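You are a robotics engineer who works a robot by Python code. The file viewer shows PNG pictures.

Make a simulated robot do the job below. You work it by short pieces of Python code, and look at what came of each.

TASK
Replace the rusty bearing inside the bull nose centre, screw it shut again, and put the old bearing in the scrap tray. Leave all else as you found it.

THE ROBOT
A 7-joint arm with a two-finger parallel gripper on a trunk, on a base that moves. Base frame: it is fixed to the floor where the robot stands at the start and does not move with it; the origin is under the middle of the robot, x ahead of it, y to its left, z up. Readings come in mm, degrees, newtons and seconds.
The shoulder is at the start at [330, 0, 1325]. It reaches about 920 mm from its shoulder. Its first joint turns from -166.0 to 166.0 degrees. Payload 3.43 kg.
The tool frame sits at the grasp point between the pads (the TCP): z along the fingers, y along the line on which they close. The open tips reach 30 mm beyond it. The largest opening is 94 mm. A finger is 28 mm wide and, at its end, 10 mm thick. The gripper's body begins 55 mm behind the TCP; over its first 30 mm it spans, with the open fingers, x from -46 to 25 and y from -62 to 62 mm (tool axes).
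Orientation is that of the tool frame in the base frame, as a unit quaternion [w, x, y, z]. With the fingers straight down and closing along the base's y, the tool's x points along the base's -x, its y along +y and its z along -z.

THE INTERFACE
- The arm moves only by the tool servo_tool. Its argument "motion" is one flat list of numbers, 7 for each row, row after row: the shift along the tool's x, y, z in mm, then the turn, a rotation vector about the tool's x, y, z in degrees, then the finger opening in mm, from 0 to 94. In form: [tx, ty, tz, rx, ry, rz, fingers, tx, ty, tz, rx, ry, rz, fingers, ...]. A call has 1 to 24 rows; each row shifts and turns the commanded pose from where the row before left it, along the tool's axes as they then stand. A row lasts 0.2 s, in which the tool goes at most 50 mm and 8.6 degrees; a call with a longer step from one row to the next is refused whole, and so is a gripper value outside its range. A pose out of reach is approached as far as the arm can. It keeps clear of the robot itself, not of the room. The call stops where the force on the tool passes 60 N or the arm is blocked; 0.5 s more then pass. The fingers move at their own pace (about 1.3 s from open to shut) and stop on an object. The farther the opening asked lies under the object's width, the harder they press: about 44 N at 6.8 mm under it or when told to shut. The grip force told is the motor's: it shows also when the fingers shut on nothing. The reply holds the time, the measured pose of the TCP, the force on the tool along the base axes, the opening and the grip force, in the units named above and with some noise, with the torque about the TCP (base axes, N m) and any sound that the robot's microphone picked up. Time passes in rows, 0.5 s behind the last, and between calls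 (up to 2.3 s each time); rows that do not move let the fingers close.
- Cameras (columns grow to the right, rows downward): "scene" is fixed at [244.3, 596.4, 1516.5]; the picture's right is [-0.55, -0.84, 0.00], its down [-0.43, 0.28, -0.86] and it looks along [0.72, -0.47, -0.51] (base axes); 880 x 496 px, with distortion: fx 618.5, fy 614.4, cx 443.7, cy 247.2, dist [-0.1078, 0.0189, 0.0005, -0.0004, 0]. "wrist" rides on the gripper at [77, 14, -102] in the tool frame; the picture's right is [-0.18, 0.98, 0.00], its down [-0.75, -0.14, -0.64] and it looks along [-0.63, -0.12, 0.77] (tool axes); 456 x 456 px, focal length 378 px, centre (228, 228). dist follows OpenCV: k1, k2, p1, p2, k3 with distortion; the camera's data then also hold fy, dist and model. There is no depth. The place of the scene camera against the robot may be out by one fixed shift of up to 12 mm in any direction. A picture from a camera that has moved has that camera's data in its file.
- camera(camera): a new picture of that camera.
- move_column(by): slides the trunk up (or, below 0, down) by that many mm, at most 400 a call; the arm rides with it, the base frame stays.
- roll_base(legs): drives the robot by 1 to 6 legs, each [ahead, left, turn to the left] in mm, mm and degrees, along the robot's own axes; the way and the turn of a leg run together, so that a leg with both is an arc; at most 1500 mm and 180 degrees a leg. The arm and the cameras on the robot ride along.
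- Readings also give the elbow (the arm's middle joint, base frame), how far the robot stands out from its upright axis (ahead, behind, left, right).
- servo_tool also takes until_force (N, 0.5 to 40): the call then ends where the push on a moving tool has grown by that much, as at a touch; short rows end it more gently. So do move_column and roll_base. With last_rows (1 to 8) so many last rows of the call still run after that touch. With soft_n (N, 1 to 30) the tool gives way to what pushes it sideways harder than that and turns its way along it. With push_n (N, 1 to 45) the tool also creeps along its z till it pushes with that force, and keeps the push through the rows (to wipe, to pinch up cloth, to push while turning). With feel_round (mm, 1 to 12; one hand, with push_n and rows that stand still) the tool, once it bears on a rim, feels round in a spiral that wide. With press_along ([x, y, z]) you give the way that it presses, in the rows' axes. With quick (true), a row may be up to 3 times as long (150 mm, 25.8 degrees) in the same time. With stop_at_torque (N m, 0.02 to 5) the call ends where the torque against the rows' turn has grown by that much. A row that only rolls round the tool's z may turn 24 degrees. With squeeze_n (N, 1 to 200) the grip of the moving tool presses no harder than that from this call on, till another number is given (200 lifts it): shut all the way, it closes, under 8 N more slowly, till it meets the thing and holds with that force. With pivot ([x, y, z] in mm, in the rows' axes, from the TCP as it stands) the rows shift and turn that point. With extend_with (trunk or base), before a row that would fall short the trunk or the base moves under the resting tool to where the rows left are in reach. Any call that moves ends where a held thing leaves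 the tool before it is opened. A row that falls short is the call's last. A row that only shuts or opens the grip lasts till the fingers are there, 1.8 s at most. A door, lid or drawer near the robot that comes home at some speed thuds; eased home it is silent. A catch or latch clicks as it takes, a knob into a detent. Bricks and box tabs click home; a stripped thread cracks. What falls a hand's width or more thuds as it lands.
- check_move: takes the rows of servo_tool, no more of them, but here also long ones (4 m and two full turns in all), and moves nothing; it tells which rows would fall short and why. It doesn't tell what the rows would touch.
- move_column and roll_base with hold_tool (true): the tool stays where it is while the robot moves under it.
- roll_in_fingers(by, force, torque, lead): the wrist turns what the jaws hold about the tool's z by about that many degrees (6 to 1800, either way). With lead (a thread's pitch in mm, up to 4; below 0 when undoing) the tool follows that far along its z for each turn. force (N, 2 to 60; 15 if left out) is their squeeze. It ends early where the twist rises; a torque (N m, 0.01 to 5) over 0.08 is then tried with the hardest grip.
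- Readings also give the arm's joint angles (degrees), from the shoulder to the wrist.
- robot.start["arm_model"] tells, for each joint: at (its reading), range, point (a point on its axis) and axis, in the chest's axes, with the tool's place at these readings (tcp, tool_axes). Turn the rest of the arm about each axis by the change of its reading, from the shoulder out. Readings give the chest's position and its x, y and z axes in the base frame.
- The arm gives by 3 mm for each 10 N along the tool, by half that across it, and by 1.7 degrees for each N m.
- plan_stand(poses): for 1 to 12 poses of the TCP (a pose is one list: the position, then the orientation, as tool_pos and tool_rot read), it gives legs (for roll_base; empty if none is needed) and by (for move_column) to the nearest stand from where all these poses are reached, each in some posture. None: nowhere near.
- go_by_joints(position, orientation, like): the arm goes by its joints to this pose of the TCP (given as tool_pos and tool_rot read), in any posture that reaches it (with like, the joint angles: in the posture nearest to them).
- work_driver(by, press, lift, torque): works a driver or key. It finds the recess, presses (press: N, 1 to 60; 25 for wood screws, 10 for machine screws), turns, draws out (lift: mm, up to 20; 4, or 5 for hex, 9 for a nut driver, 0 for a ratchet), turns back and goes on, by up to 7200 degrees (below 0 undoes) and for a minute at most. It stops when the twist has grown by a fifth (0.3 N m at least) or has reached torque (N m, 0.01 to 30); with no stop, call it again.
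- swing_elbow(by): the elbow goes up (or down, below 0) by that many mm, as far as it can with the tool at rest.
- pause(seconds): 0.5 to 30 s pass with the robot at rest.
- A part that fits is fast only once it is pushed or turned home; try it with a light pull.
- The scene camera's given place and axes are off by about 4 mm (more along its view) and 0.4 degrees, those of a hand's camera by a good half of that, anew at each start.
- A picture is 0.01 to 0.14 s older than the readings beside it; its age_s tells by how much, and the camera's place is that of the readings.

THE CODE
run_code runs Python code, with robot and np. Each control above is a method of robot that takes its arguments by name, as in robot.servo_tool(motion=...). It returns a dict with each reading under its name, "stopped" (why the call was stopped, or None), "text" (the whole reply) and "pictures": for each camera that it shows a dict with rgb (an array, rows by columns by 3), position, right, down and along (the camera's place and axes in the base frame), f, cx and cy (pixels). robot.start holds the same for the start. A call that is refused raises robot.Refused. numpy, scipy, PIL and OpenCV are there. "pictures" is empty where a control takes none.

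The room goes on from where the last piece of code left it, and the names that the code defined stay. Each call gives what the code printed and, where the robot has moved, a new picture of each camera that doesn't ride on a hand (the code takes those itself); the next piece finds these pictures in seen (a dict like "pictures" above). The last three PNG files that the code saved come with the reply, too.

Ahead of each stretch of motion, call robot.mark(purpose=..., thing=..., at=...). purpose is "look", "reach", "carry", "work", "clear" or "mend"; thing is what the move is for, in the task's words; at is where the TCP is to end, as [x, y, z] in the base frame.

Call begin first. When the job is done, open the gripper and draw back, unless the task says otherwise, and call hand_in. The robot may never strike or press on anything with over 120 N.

Request:
begin()

```text
The code runs in /workdir/runs/start0.
clock: 0.0
tool_pos: [710.8, -150.4, 1251.7]
tool_rot: [0.0, 0.0, 1.0, 0.0]
ft_force: [-0.2, 0.8, -1.4]
wrist_torque: [0.0, -0.01, -0.01]
opening: 94.0
grasp_force: 0.0
joint angles: [73.9, 91.7, -70.4, 106.0, -82.7, 108.3, -146.4]
elbow: [466.6, -343.9, 1347.4]
trunk travel left (down, up): [-520.0, 90.0]
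robot x, y, heading: [-0.9, -0.3, 0.1]
stands out: [799.0, 450.0, 290.0, 418.0]
chest position: [331.2, -0.3, 1324.0]
chest axes: [[1.0, 0.0, -0.0002], [0.0, 1.0, 0.0001], [0.0002, -0.0001, 1.0]]
at 0 s; pictures: scene
```

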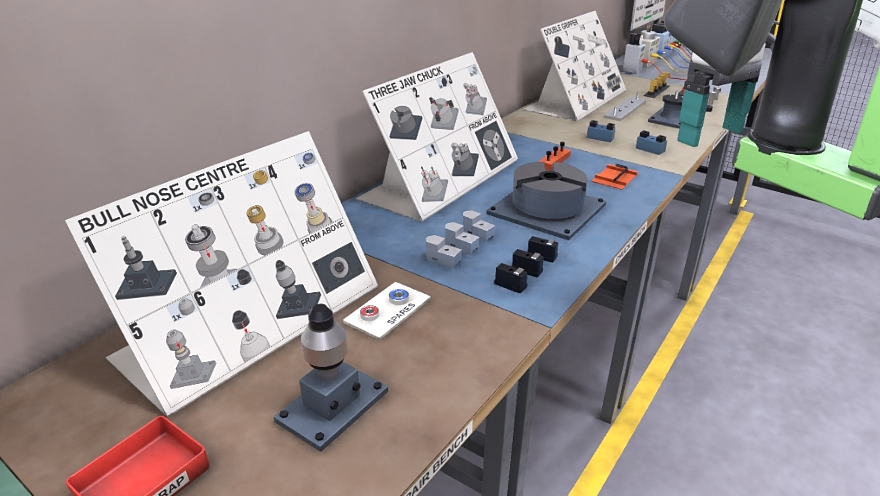

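```python
from PIL import Image
import cv2, json
print(robot.start.keys())
print(robot.start['arm_model'])
p=robot.start['pictures']['scene']
print({k:v for k,v in p.items() if k!='rgb'})
im=Image.fromarray(p['rgb'])
im.crop((60,120,400,420)).resize((1360,1200),Image.LANCZOS).save('a.png')
im.crop((250,260,450,460)).resize((1200,1200),Image.LANCZOS).save('b.png')
r=robot.camera(camera='wrist')
print(r['text'])
w=r['pictures']['wrist']
print({k:v for k,v in w.items() if k!='rgb'})
Image.fromarray(w['rgb']).resize((912,912),Image.LANCZOS).save('c.png')
```

```text
dict_keys(['stopped', 'text', 'clock', 'tool_pos', 'tool_rot', 'ft_force', 'wrist_torque', 'opening', 'grasp_force', 'joint angles', 'elbow', 'trunk travel left (down, up)', 'robot x, y, heading', 'stands out', 'chest position', 'chest axes', 'pictures', 'arm_model'])
{'at': [73.86, 91.71, -70.39, 106.03, -82.67, 108.3, -146.37], 'range': [[-164.0, 164.0], [-66.0, 124.0], [-147.0, 147.0], [2.0, 147.0], [-164.0, 164.0], [-115.0, 115.0], [-172.0, 172.0]], 'point': [[-0.3, 0.1, 100.3], [-0.2, 0.1, 0.3], [30.7, -106.8, 3.6], [136.7, -345.9, 23.9], [239.3, -322.4, 61.6], [380.3, -150.9, 131.9], [380.3, -150.9, 61.9]], 'axis': [[0.0002, -0.0001, -1.0], [-0.9606, -0.278, -0.0002], [0.2779, -0.9602, 0.0299], [-0.3303, -0.0663, 0.9415], [0.7903, 0.526, 0.3143], [-0.554, 0.8325, -0.0002], [0.0003, 0.0, -1.0]], 'slides': [False, False, False, False, False, False, False], 'tcp': [380.3, -150.9, -73.1], 'tool_axes': [[-1.0, -0.0002, -0.0003], [-0.0002, 1.0, 0.0], [0.0003, 0.0, -1.0]]}
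{'position': array([ 244.3,  596.4, 1516.5]), 'right': array([-0.5483, -0.8363,  0.    ]), 'down': array([-0.4276,  0.2803, -0.8594]), 'along': array([ 0.7187, -0.4712, -0.5113]), 'f': 618.5, 'cx': 443.7, 'cy': 247.2, 'fy': 614.4, 'dist': array([-0.1078,  0.0189,  0.0005, -0.0004,  0.    ]), 'model': 'radial', 'age_s': 0.02}
taken
{'position': array([ 633.4, -137.6, 1352.5]), 'right': array([ 1.839e-01,  9.830e-01, -7.000e-04]), 'down': array([ 0.7537, -0.1405,  0.642 ]), 'along': array([ 0.631 , -0.1185, -0.7667]), 'f': 377.7, 'cx': 228.0, 'cy': 228.0, 'age_s': 0.044}
at 0 s; pictures: a.png, b.png, c.png
```

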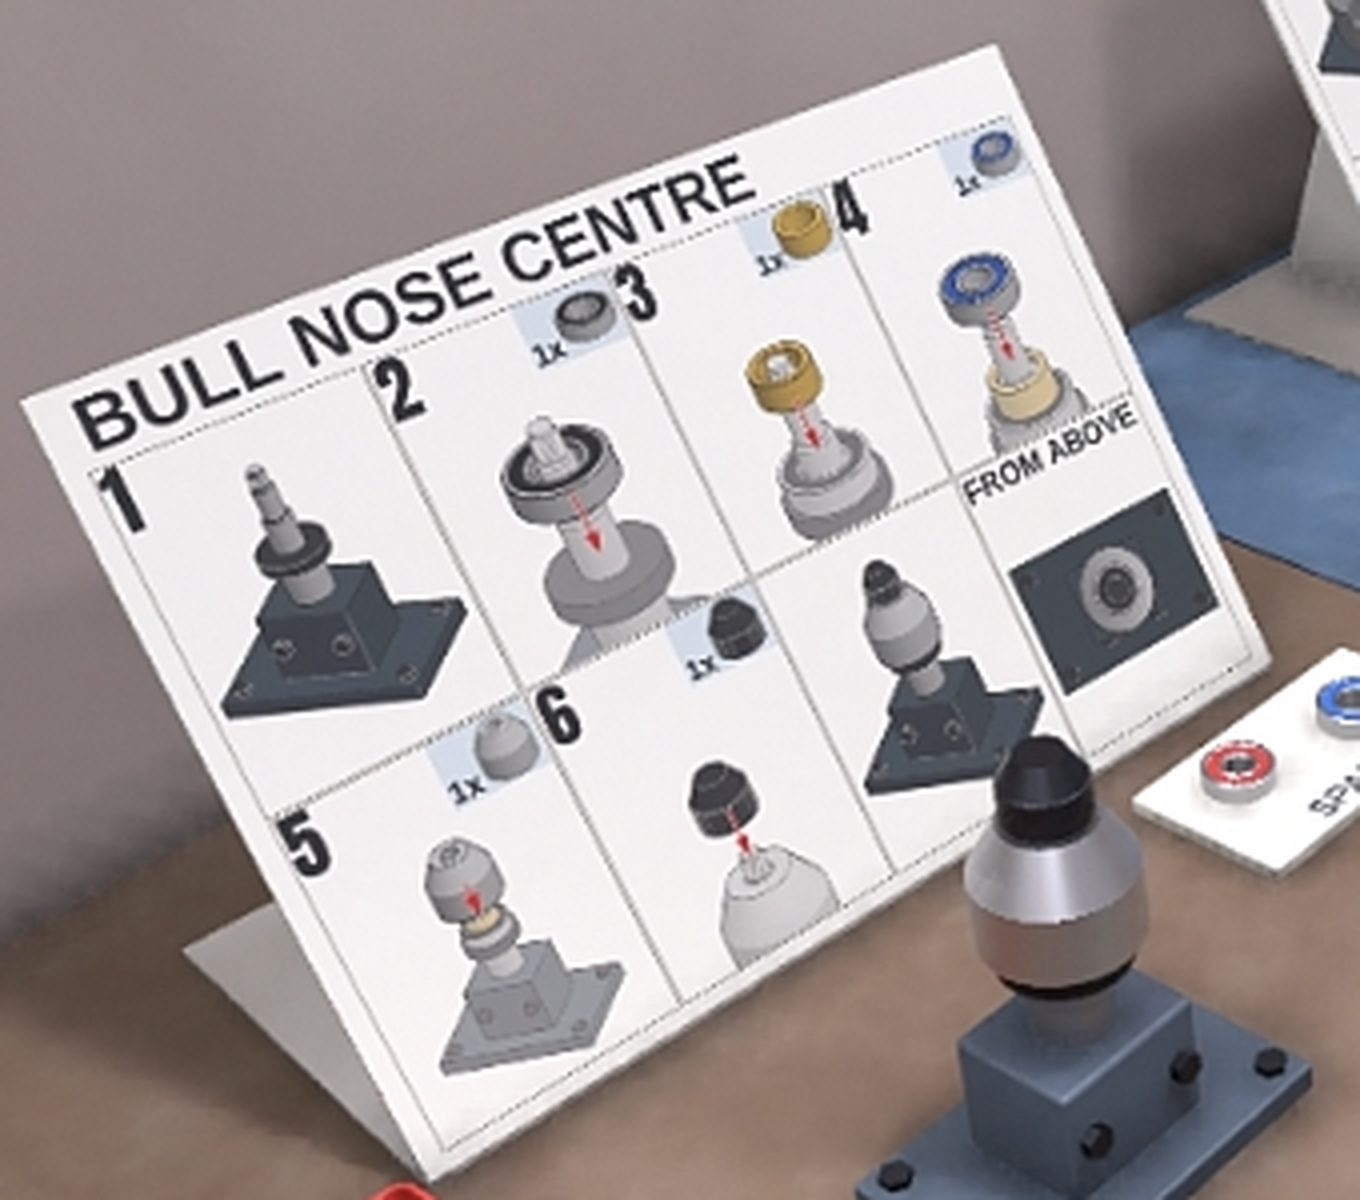

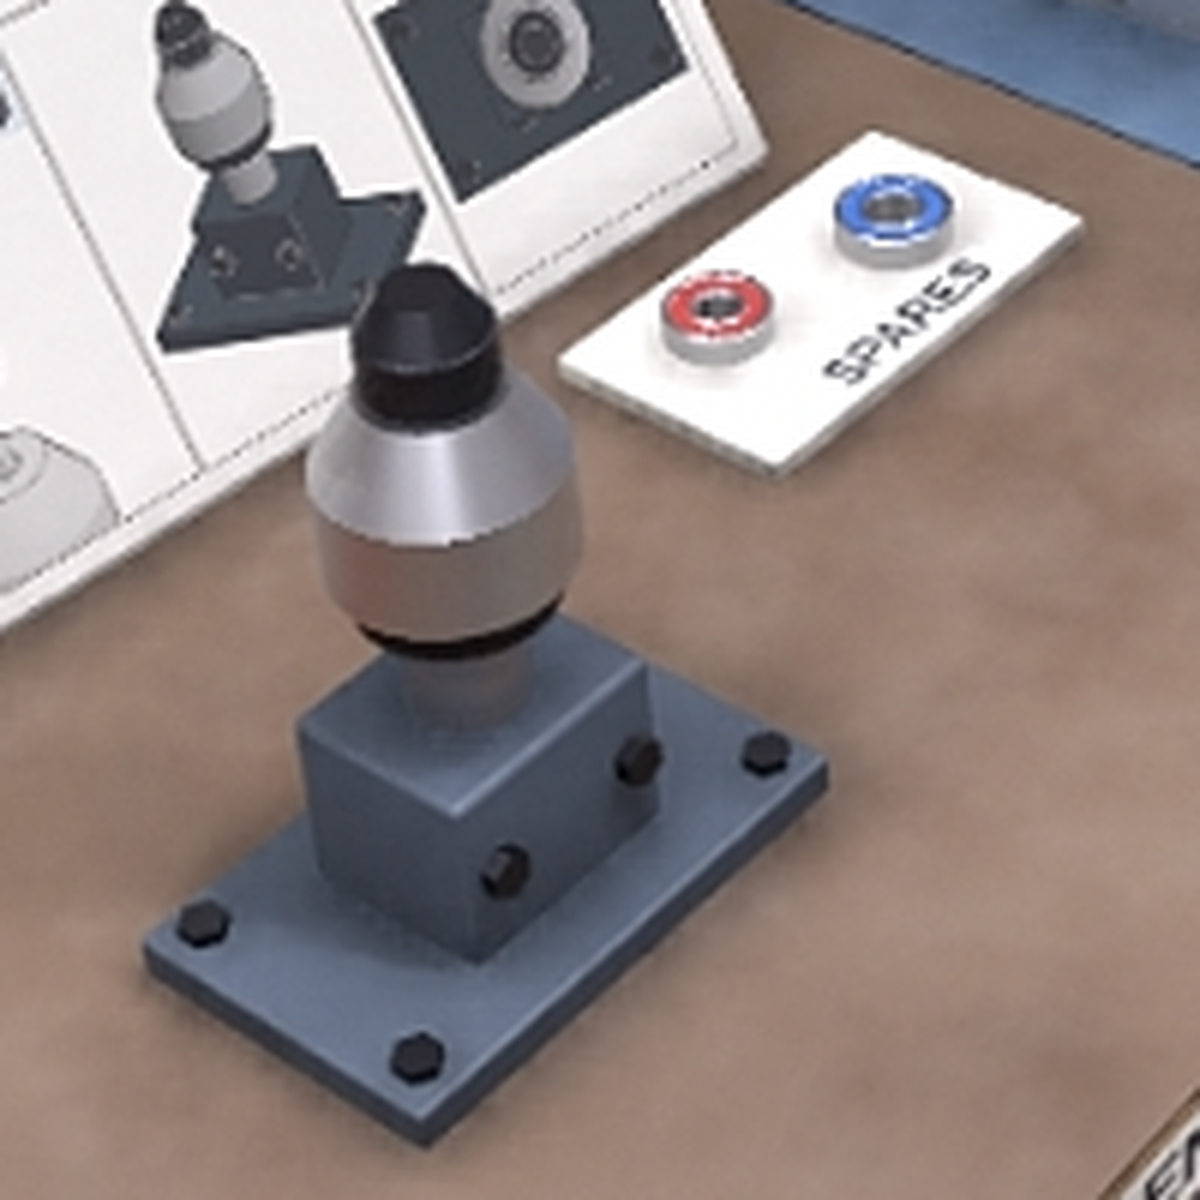

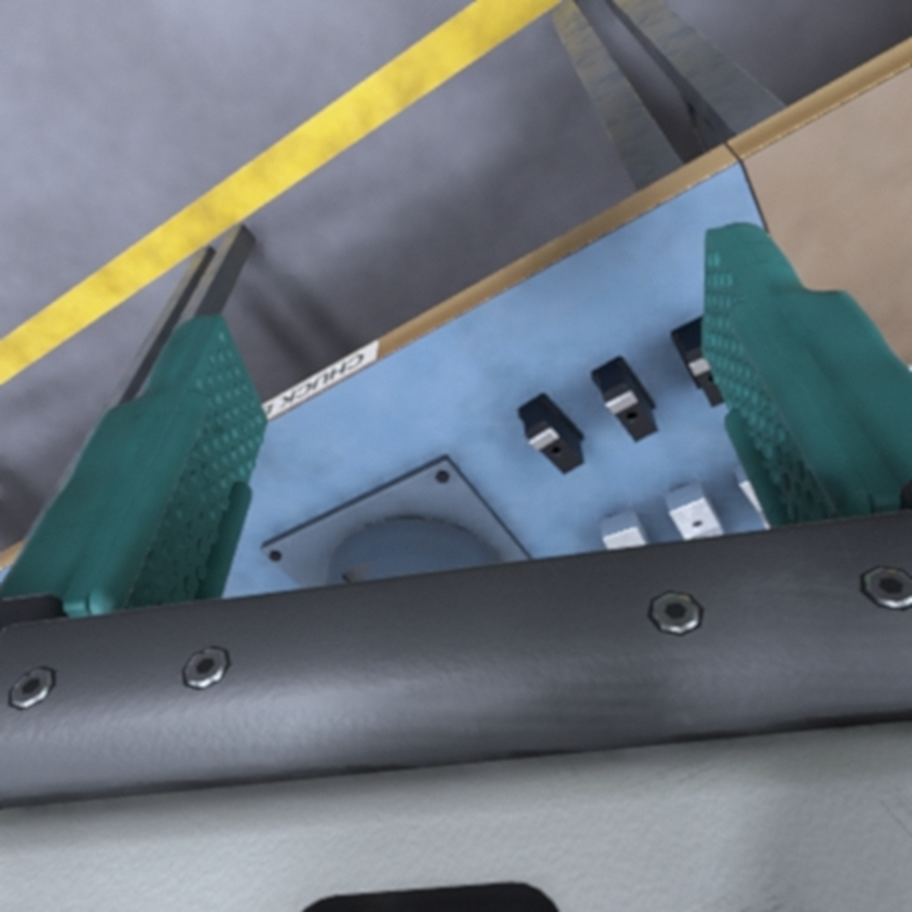

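```python
from scipy.spatial.transform import Rotation as Rot
def ray(p,u,v):
    fy=p.get('fy',p['f'])
    if 'dist' in p:
        K=np.array([[p['f'],0,p['cx']],[0,fy,p['cy']],[0,0,1]])
        x,y=cv2.undistortPointsIter(np.array([[[u,v]]],float),K,np.array(p['dist']),None,None,(3,100,1e-9))[0,0]
    else:
        x=(u-p['cx'])/p['f']; y=(v-p['cy'])/fy
    d=np.array(p['along'])+x*np.array(p['right'])+y*np.array(p['down'])
    return np.array(p['position'],float),d/np.linalg.norm(d)
def proj(p,X):
    X=np.atleast_2d(X)-p['position']
    z=X@p['along']; x=X@p['right']/z; y=X@p['down']/z
    if 'dist' in p:
        k1,k2,p1,p2,k3=p['dist']; r2=x*x+y*y; s=1+k1*r2+k2*r2*r2+k3*r2**3
        x,y=x*s+2*p1*x*y+p2*(r2+2*x*x), y*s+p1*(r2+2*y*y)+2*p2*x*y
    return np.stack([p['cx']+p['f']*x,p['cy']+p.get('fy',p['f'])*y],1)
def onz(p,u,v,z):
    o,d=ray(p,u,v); return o+d*(z-o[2])/d[2]
def tri(rays):
    A=np.zeros((3,3));b=np.zeros(3)
    for o,d in rays:
        M=np.eye(3)-np.outer(d,d);A+=M;b+=M@o
    X=np.linalg.solve(A,b)
    return X,[np.linalg.norm(np.cross(X-o,d)) for o,d in rays]
def crop(p,box,s,name,grid=10):
    from PIL import ImageDraw
    im=Image.fromarray(p['rgb'] if isinstance(p,dict) else p).crop(box).resize(((box[2]-box[0])*s,(box[3]-box[1])*s),Image.BICUBIC)
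    d=ImageDraw.Draw(im)
    if grid:
        for u in range((box[0]//grid+1)*grid,box[2],grid):
            x=(u-box[0]+.5)*s; d.line([(x,0),(x,8)],fill=(255,255,0)); d.text((x+2,8),str(u),fill=(255,255,0))
        for v in range((box[1]//grid+1)*grid,box[3],grid):
            y=(v-box[1]+.5)*s; d.line([(0,y),(8,y)],fill=(255,255,0)); d.text((10,y-5),str(v),fill=(255,255,0))
    im.save(name); return im
np.set_printoptions(precision=2,suppress=True)
S0=p;W0=w
for a,b in [((551,328),(370.5,80)),((569,235),(223,228)),((606,200),(131,273)),((567,231),(221,238)),((600,200),(138,277.5))]:
    print(tri([ray(S0,*a),ray(W0,*b)]))
ims=[robot.camera(camera='scene')['pictures']['scene']['rgb'].astype(float) for i in range(8)]
S0=dict(S0); S0['rgb']=np.clip(np.mean(ims,0),0,255).astype(np.uint8)
crop(S0,(470,130,670,340),5,'a.png')
crop(S0,(50,380,250,496),6,'b.png')
crop(S0,(335,275,435,345),12,'c.png')
```

```text
(array([821.62,   5.22, 879.56]), [np.float64(0.14241448134425888), np.float64(0.14241448134432896)])
(array([1012.84, -215.34,  895.25]), [np.float64(3.683527168519849), np.float64(3.683527168520074)])
(array([1080.5 , -392.31,  899.45]), [np.float64(3.656065530247612), np.float64(3.656065530247998)])
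(array([1029.13, -222.78,  896.55]), [np.float64(1.4915803768590834), np.float64(1.4915803768591918)])
(array([1093.75, -385.38,  897.15]), [np.float64(1.9337590041836825), np.float64(1.9337590041838413)])
at 0 s; pictures: a.png, b.png, c.png
```

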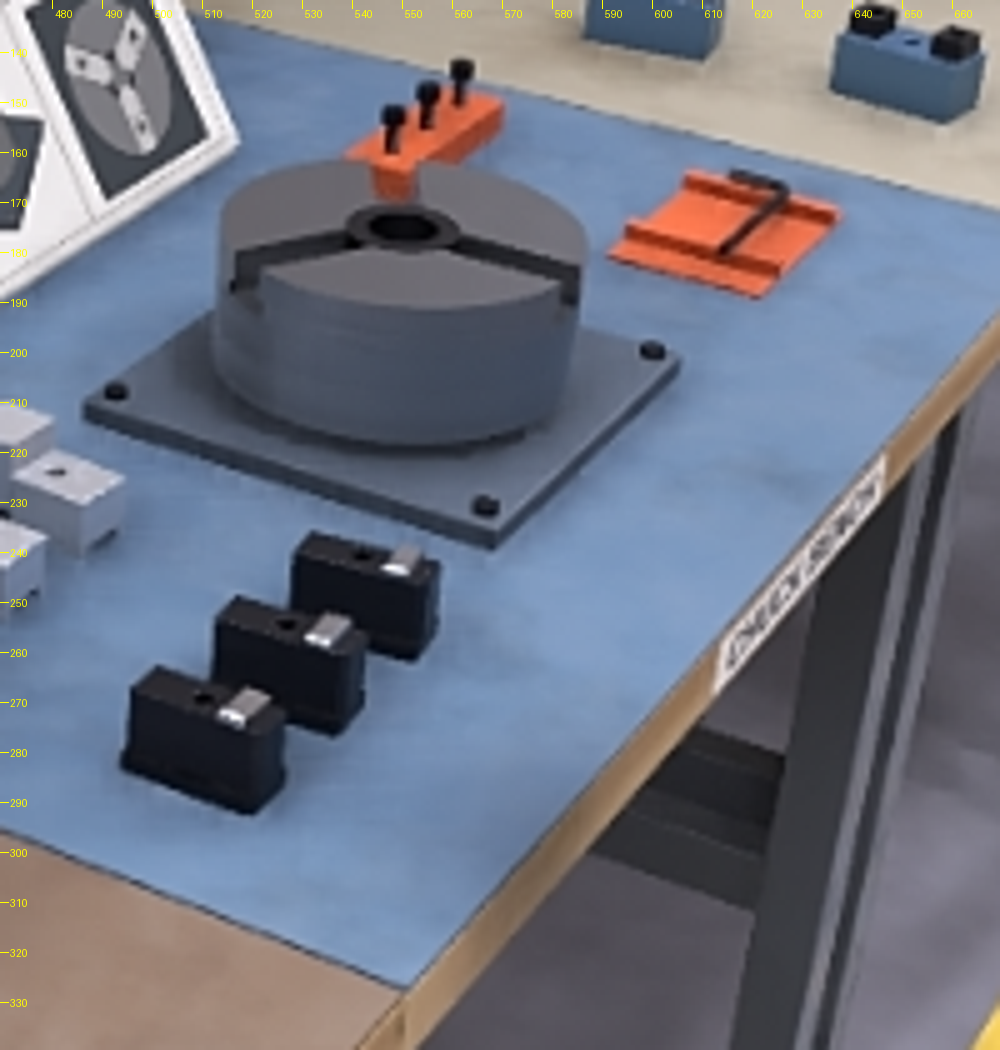

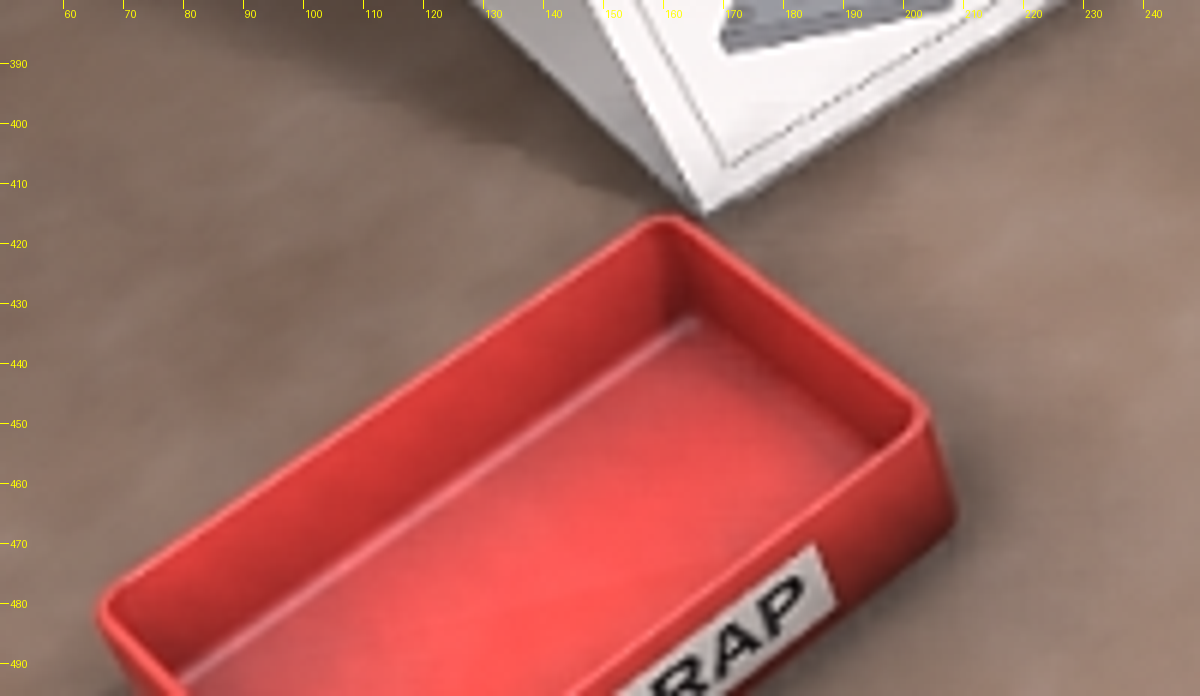

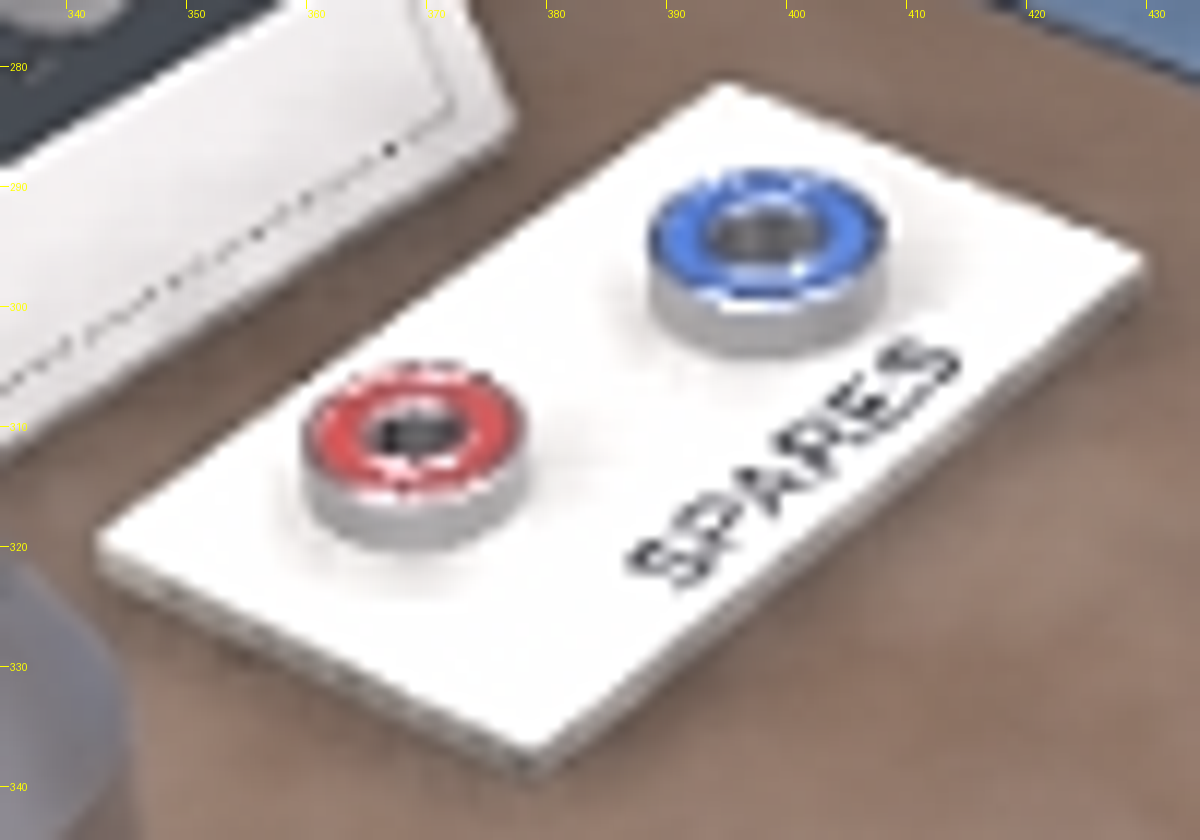

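```python
ZT=882
for n,(u,v,z) in dict(edge1=(551,328,0),edge2=(403,494,0),edge3=(669,193,0),blue=(398.4,294.2,15),red=(369,310.6,14),sp1=(342.5,319.5,5),sp2=(379,336.7,5),sp3=(429.7,296,5),sp4=(394.7,281.5,5),
  pl1=(273.5,417.5,10),pl2=(320.5,446,10),pl3=(387.5,386,10),pl2b=(320.5,451,0),
  tr1=(160,414,35),tr2=(205,448,35),tr3=(65,481,35),tr2b=(209,466,0),bd1=(167,415,0),bd2=(377,285,0),bd3=(106,358,0)).items():
    print(n,onz(S0,u,v,ZT+z))
crop(S0,(280,295,360,395),12,'a.png')
crop(S0,(170,140,330,290),8,'b.png',0)
crop(S0,(130,250,330,400),7,'c.png',0)
```

```text
edge1 [819.59   7.47 882.  ]
edge2 [671.38 375.23 882.  ]
edge3 [1054.   -581.16  882.  ]
blue [1023.8   179.45  897.  ]
red [1010.22  243.91  896.  ]
sp1 [1023.18  287.53  887.  ]
sp2 [949.78 257.89 887.  ]
sp3 [1001.45  129.4   887.  ]
sp4 [1075.23  158.33  887.  ]
pl1 [867.37 465.05 892.  ]
pl2 [786.59 431.11 892.  ]
pl3 [837.89 303.81 892.  ]
pl2b [787.46 431.94 882.  ]
tr1 [928.8  598.51 917.  ]
tr2 [838.32 562.35 917.  ]
tr3 [874.99 724.74 917.  ]
tr2b [840.3  564.26 882.  ]
bd1 [961.5 590.4 882. ]
bd2 [1089.45  187.52  882.  ]
bd3 [1140.7   647.71  882.  ]
at 0 s; pictures: a.png, b.png, c.png
```

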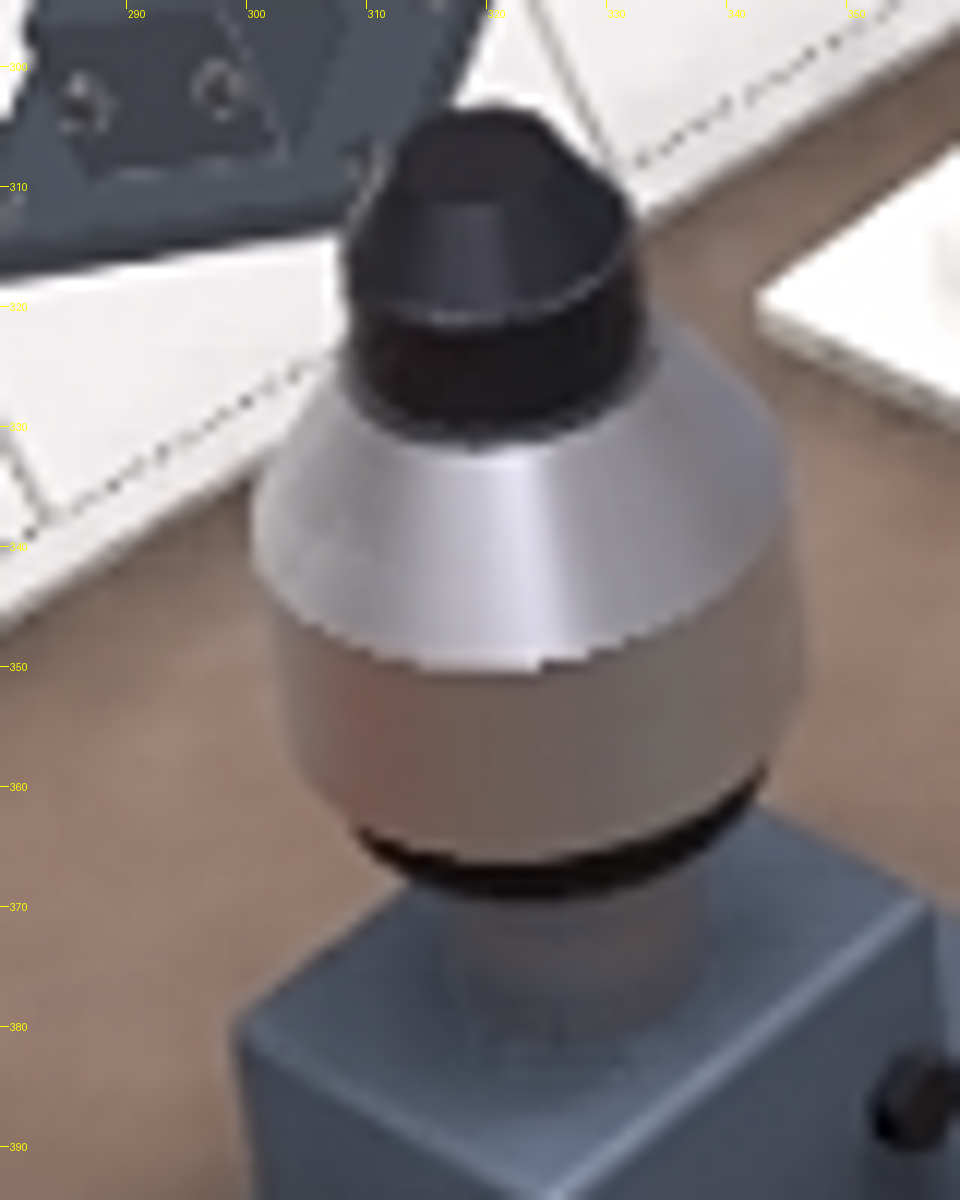

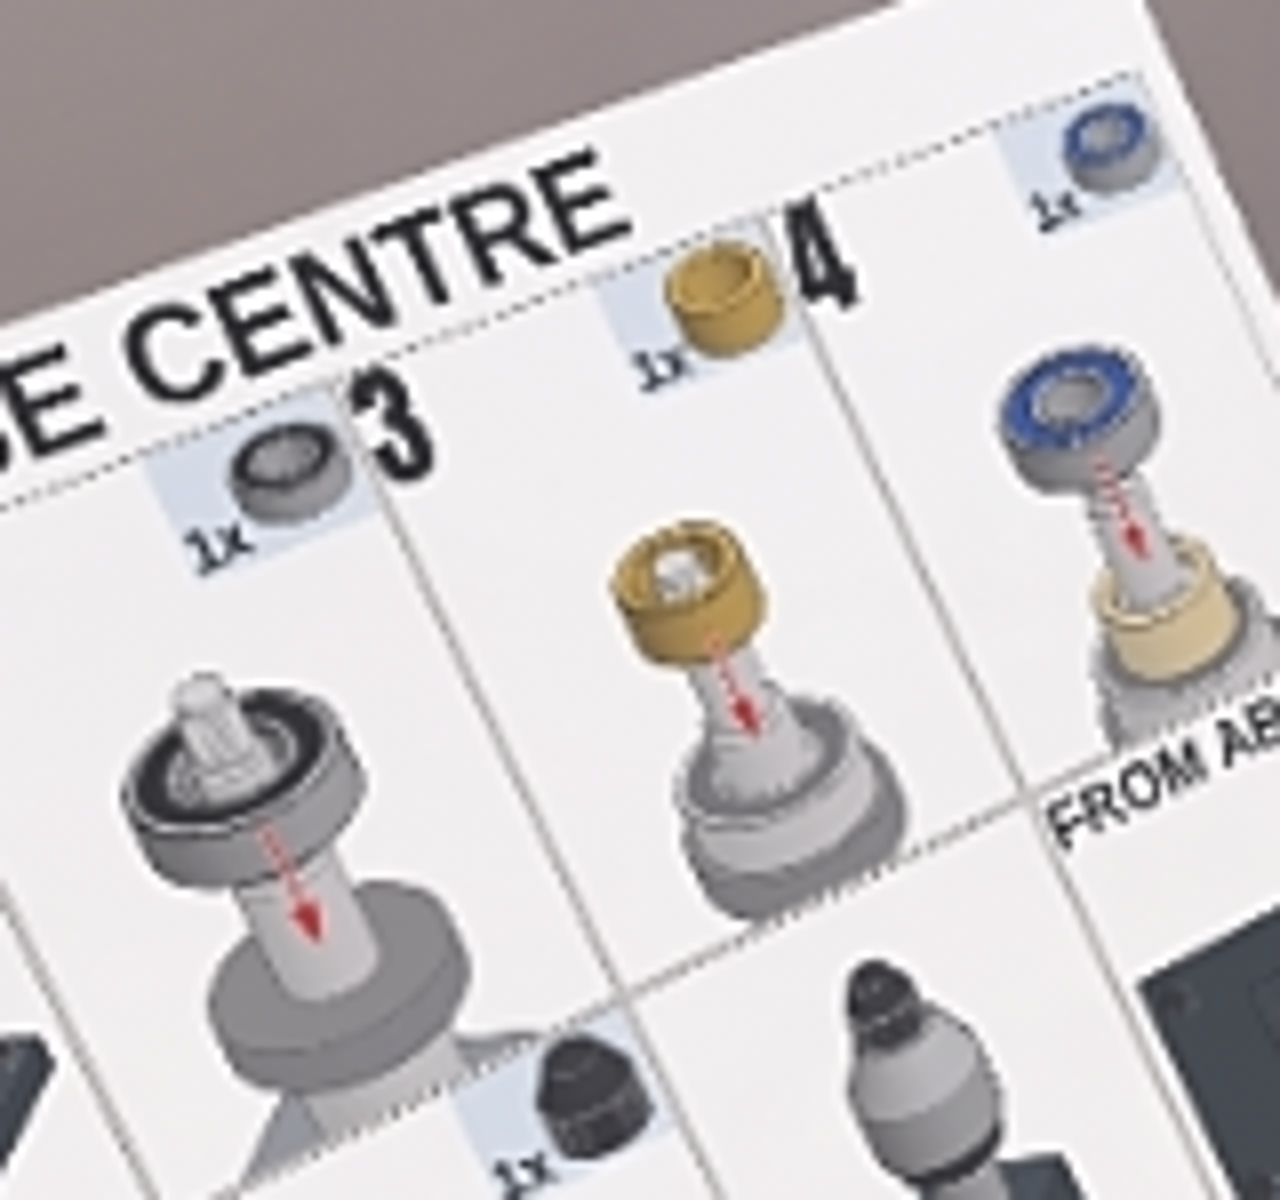

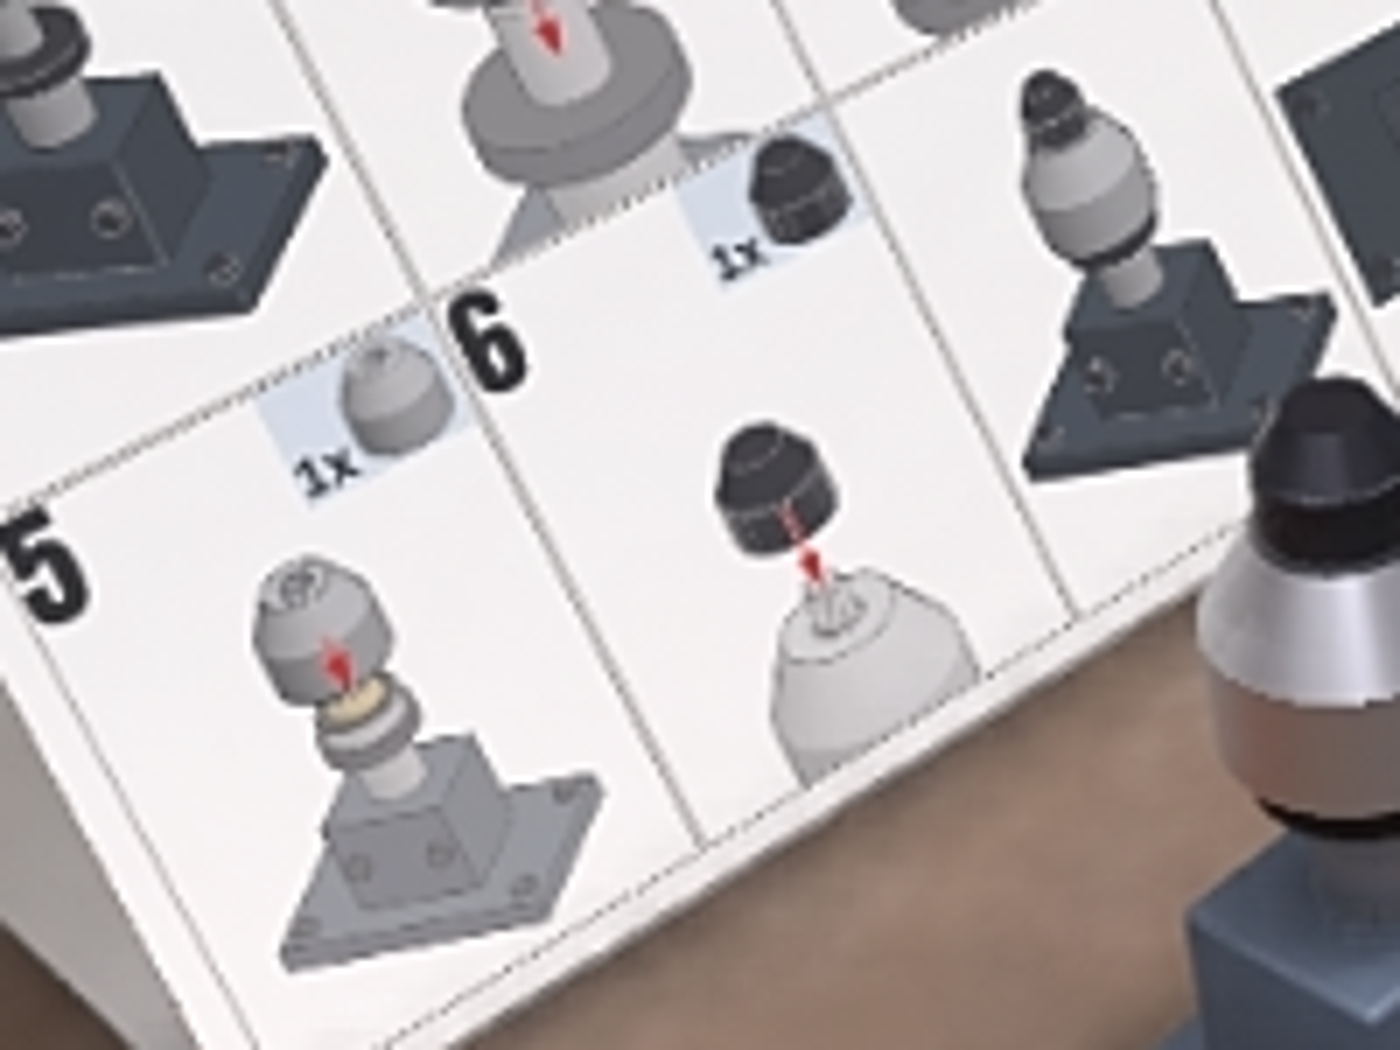

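```python
from PIL import ImageDraw
from scipy.optimize import least_squares
def circ(c,r,z,n=72):
    a=np.linspace(0,2*np.pi,n); return np.stack([c[0]+r*np.cos(a),c[1]+r*np.sin(a),np.full(n,z)],1)
def overlay(p,box,s,name,curves,grid=10):
    im=crop(p,box,s,name,grid); d=ImageDraw.Draw(im)
    for C in curves:
        q=(proj(p,C)-box[:2]+.5)*s
        if len(q)==1: d.ellipse([q[0,0]-3,q[0,1]-3,q[0,0]+3,q[0,1]+3],outline=(0,255,0))
        else: d.line([tuple(x) for x in q],fill=(0,255,0))
    im.save(name); return im
AX=np.array([852.6,384.4])
for uv in [(319,307.3),(320,314.5),(321,323.5),(322.8,336),(324.6,352),(327,374)]:
    print(uv,tri([ray(S0,*uv),(np.r_[AX,0],np.array([0,0,1.]))]))
overlay(S0,(280,295,360,395),12,'a.png',[circ(AX,r,z) for r,z in [(8,1054),(15.5,1042),(15.5,1028),(29.5,1005),(29.5,978),(25,970)]])
crop(S0,(640,0,880,240),5,'b.png',20)
TH=np.radians(21.8); N=np.array([np.cos(TH),np.sin(TH),0]); T=np.array([-np.sin(TH),np.cos(TH),0])
def Rdown(yaw): return Rot.from_euler('z',yaw,degrees=True)*Rot.from_quat([0,1,0,0])
def q_wxyz(R): q=R.as_quat(); return [float(q[3]),float(q[0]),float(q[1]),float(q[2])]
def R_of(q): return Rot.from_quat([q[1],q[2],q[3],q[0]])
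poses=[[853,384,1050],[853,384,1150],[1024,179,915],[857,643,930],[800,240,915]]
r=robot.plan_stand(poses=[p_+q_wxyz(Rdown(21.8)) for p_ in poses]); print(r['text'])
# board top
b1=onz(S0,167,415,ZT); b2=onz(S0,377,285,ZT); e=(b2-b1)/np.linalg.norm(b2-b1)
for b,uv in [(b1,(65,220)),(b2,(309,131))]:
    o,d=ray(S0,*uv); X=o+d*((b-o)@e)/(d@e); print(X,X@N,X@T,b@N,b@T)
```

```text
(319, 307.3) (array([ 852.64,  384.53, 1056.39]), [np.float64(0.13583981629483857), np.float64(0.13583981629494443)])
(320, 314.5) (array([ 852.63,  384.5 , 1045.03]), [np.float64(0.10607052062163635), np.float64(0.1060705206215018)])
(321, 323.5) (array([ 852.67,  384.62, 1030.64]), [np.float64(0.22787206681567776), np.float64(0.22787206681563366)])
(322.8, 336) (array([ 852.65,  384.54, 1010.07]), [np.float64(0.1470163942390322), np.float64(0.1470163942390998)])
(324.6, 352) (array([852.72, 384.76, 983.01]), [np.float64(0.3763032846849894), np.float64(0.37630328468523294)])
(327, 374) (array([852.85, 385.13, 944.15]), [np.float64(0.7759059897014119), np.float64(0.7759059897015639)])
legs: [[225.0, 225.0, 0.0]]
by: 0.0
[1102.93  635.31 1144.53] 1259.9865642976301 180.28723358172874 1111.9961521862338 191.10649169425128
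[1228.94  231.82 1145.18] 1227.1463750249331 -241.15192082639808 1081.1748589925348 -230.4802598282386
at 0 s; pictures: scene, a.png, b.png
```

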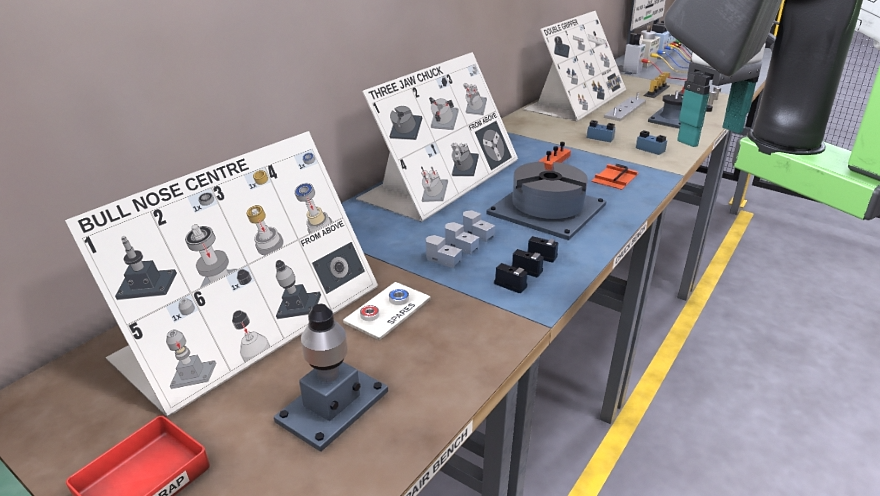

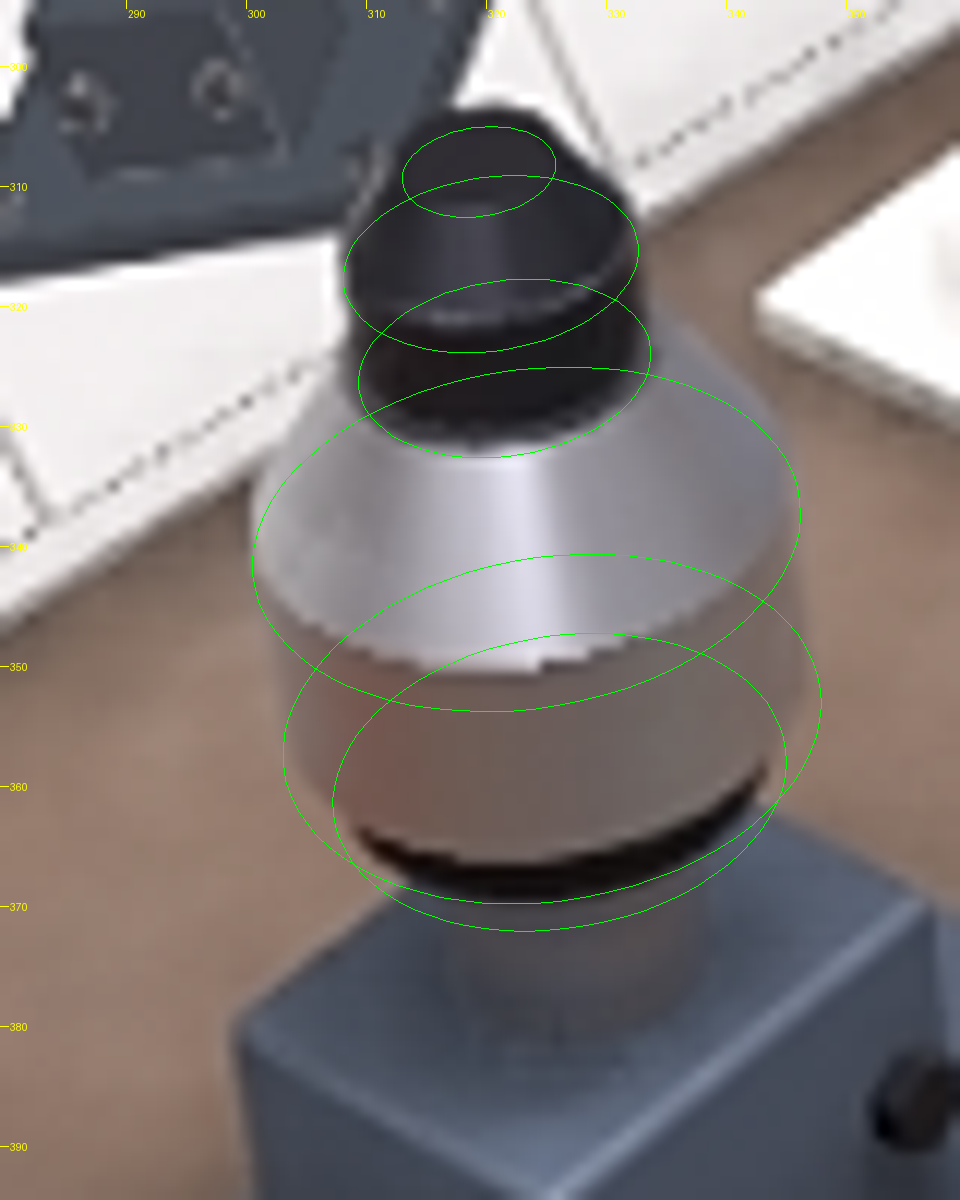

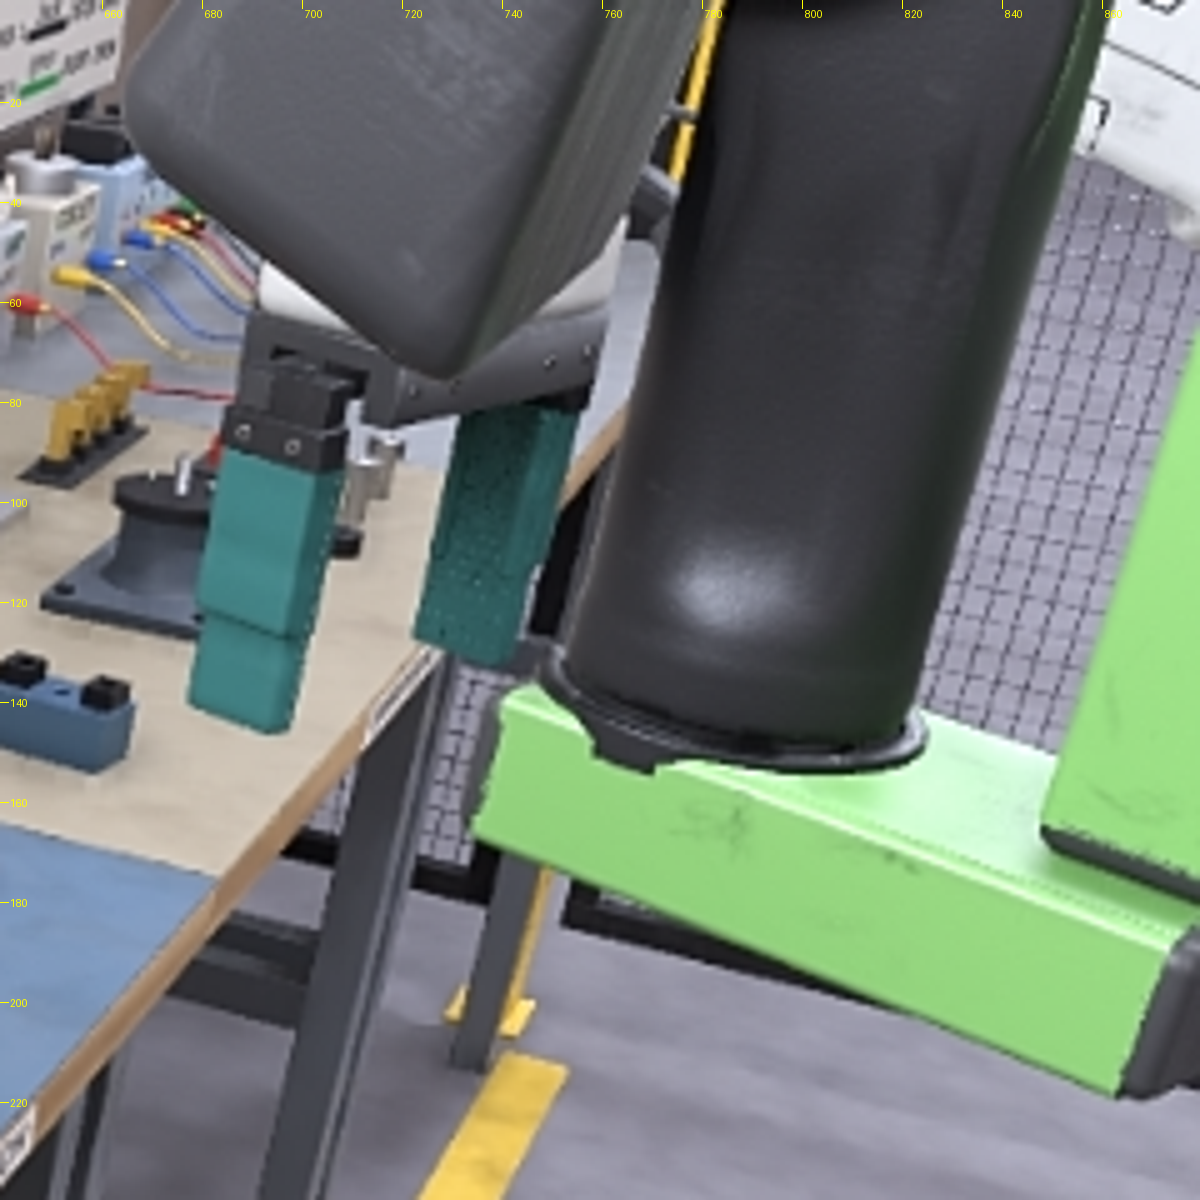

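```python
goal=200*N+25*T
leg=Rot.from_euler('z',-10.9,degrees=True).apply(goal)
tcp_end=goal+Rot.from_euler('z',21.8,degrees=True).apply([711,-150,1252])
robot.mark(purpose='reach',thing='bull nose centre',at=[float(x) for x in tcp_end])
r=robot.roll_base(legs=[[float(leg[0]),float(leg[1]),21.8]]); print(r['text'])
last=r
def wcam(n=4,cam='wrist'):
    ps=[robot.camera(camera=cam)['pictures'][cam] for i in range(n)]
    p=dict(ps[-1]); p['rgb']=np.clip(np.mean([q['rgb'].astype(float) for q in ps],0)+.5,0,255).astype(np.uint8)
    for k in ['position','right','down','along']: p[k]=np.mean([q[k] for q in ps],0)
    return p
W1=wcam(); crop(W1,(0,0,456,456),2,'a.png',50)
S1=wcam(4,'scene'); print({k:v for k,v in S1.items() if k!='rgb'})
```

```text
clock: 2.4
tool_pos: [891.0, 217.5, 1250.2]
tool_rot: [0.001, -0.189, 0.982, 0.001]
ft_force: [-0.4, 0.6, -0.3]
wrist_torque: [-0.04, -0.02, 0.04]
opening: 94.0
grasp_force: 0.1
joint angles: [73.8, 91.7, -70.4, 106.0, -82.6, 108.3, -146.4]
elbow: [737.4, -53.8, 1349.2]
trunk travel left (down, up): [-520.0, 90.0]
robot x, y, heading: [171.8, 98.3, 21.8]
stands out: [799.0, 450.0, 343.0, 418.0]
chest position: [482.0, 217.9, 1325.2]
chest axes: [[0.9295, 0.3688, -0.0002], [-0.3688, 0.9295, 0.0], [0.0002, 0.0001, 1.0]]
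{'position': array([ 244.3,  596.4, 1516.5]), 'right': array([-0.55, -0.84,  0.  ]), 'down': array([-0.43,  0.28, -0.86]), 'along': array([ 0.72, -0.47, -0.51]), 'f': 618.5, 'cx': 443.7, 'cy': 247.2, 'fy': 614.4, 'dist': array([-0.11,  0.02,  0.  , -0.  ,  0.  ]), 'model': 'radial', 'age_s': 0.035}
at 2 s; pictures: scene, a.png
```

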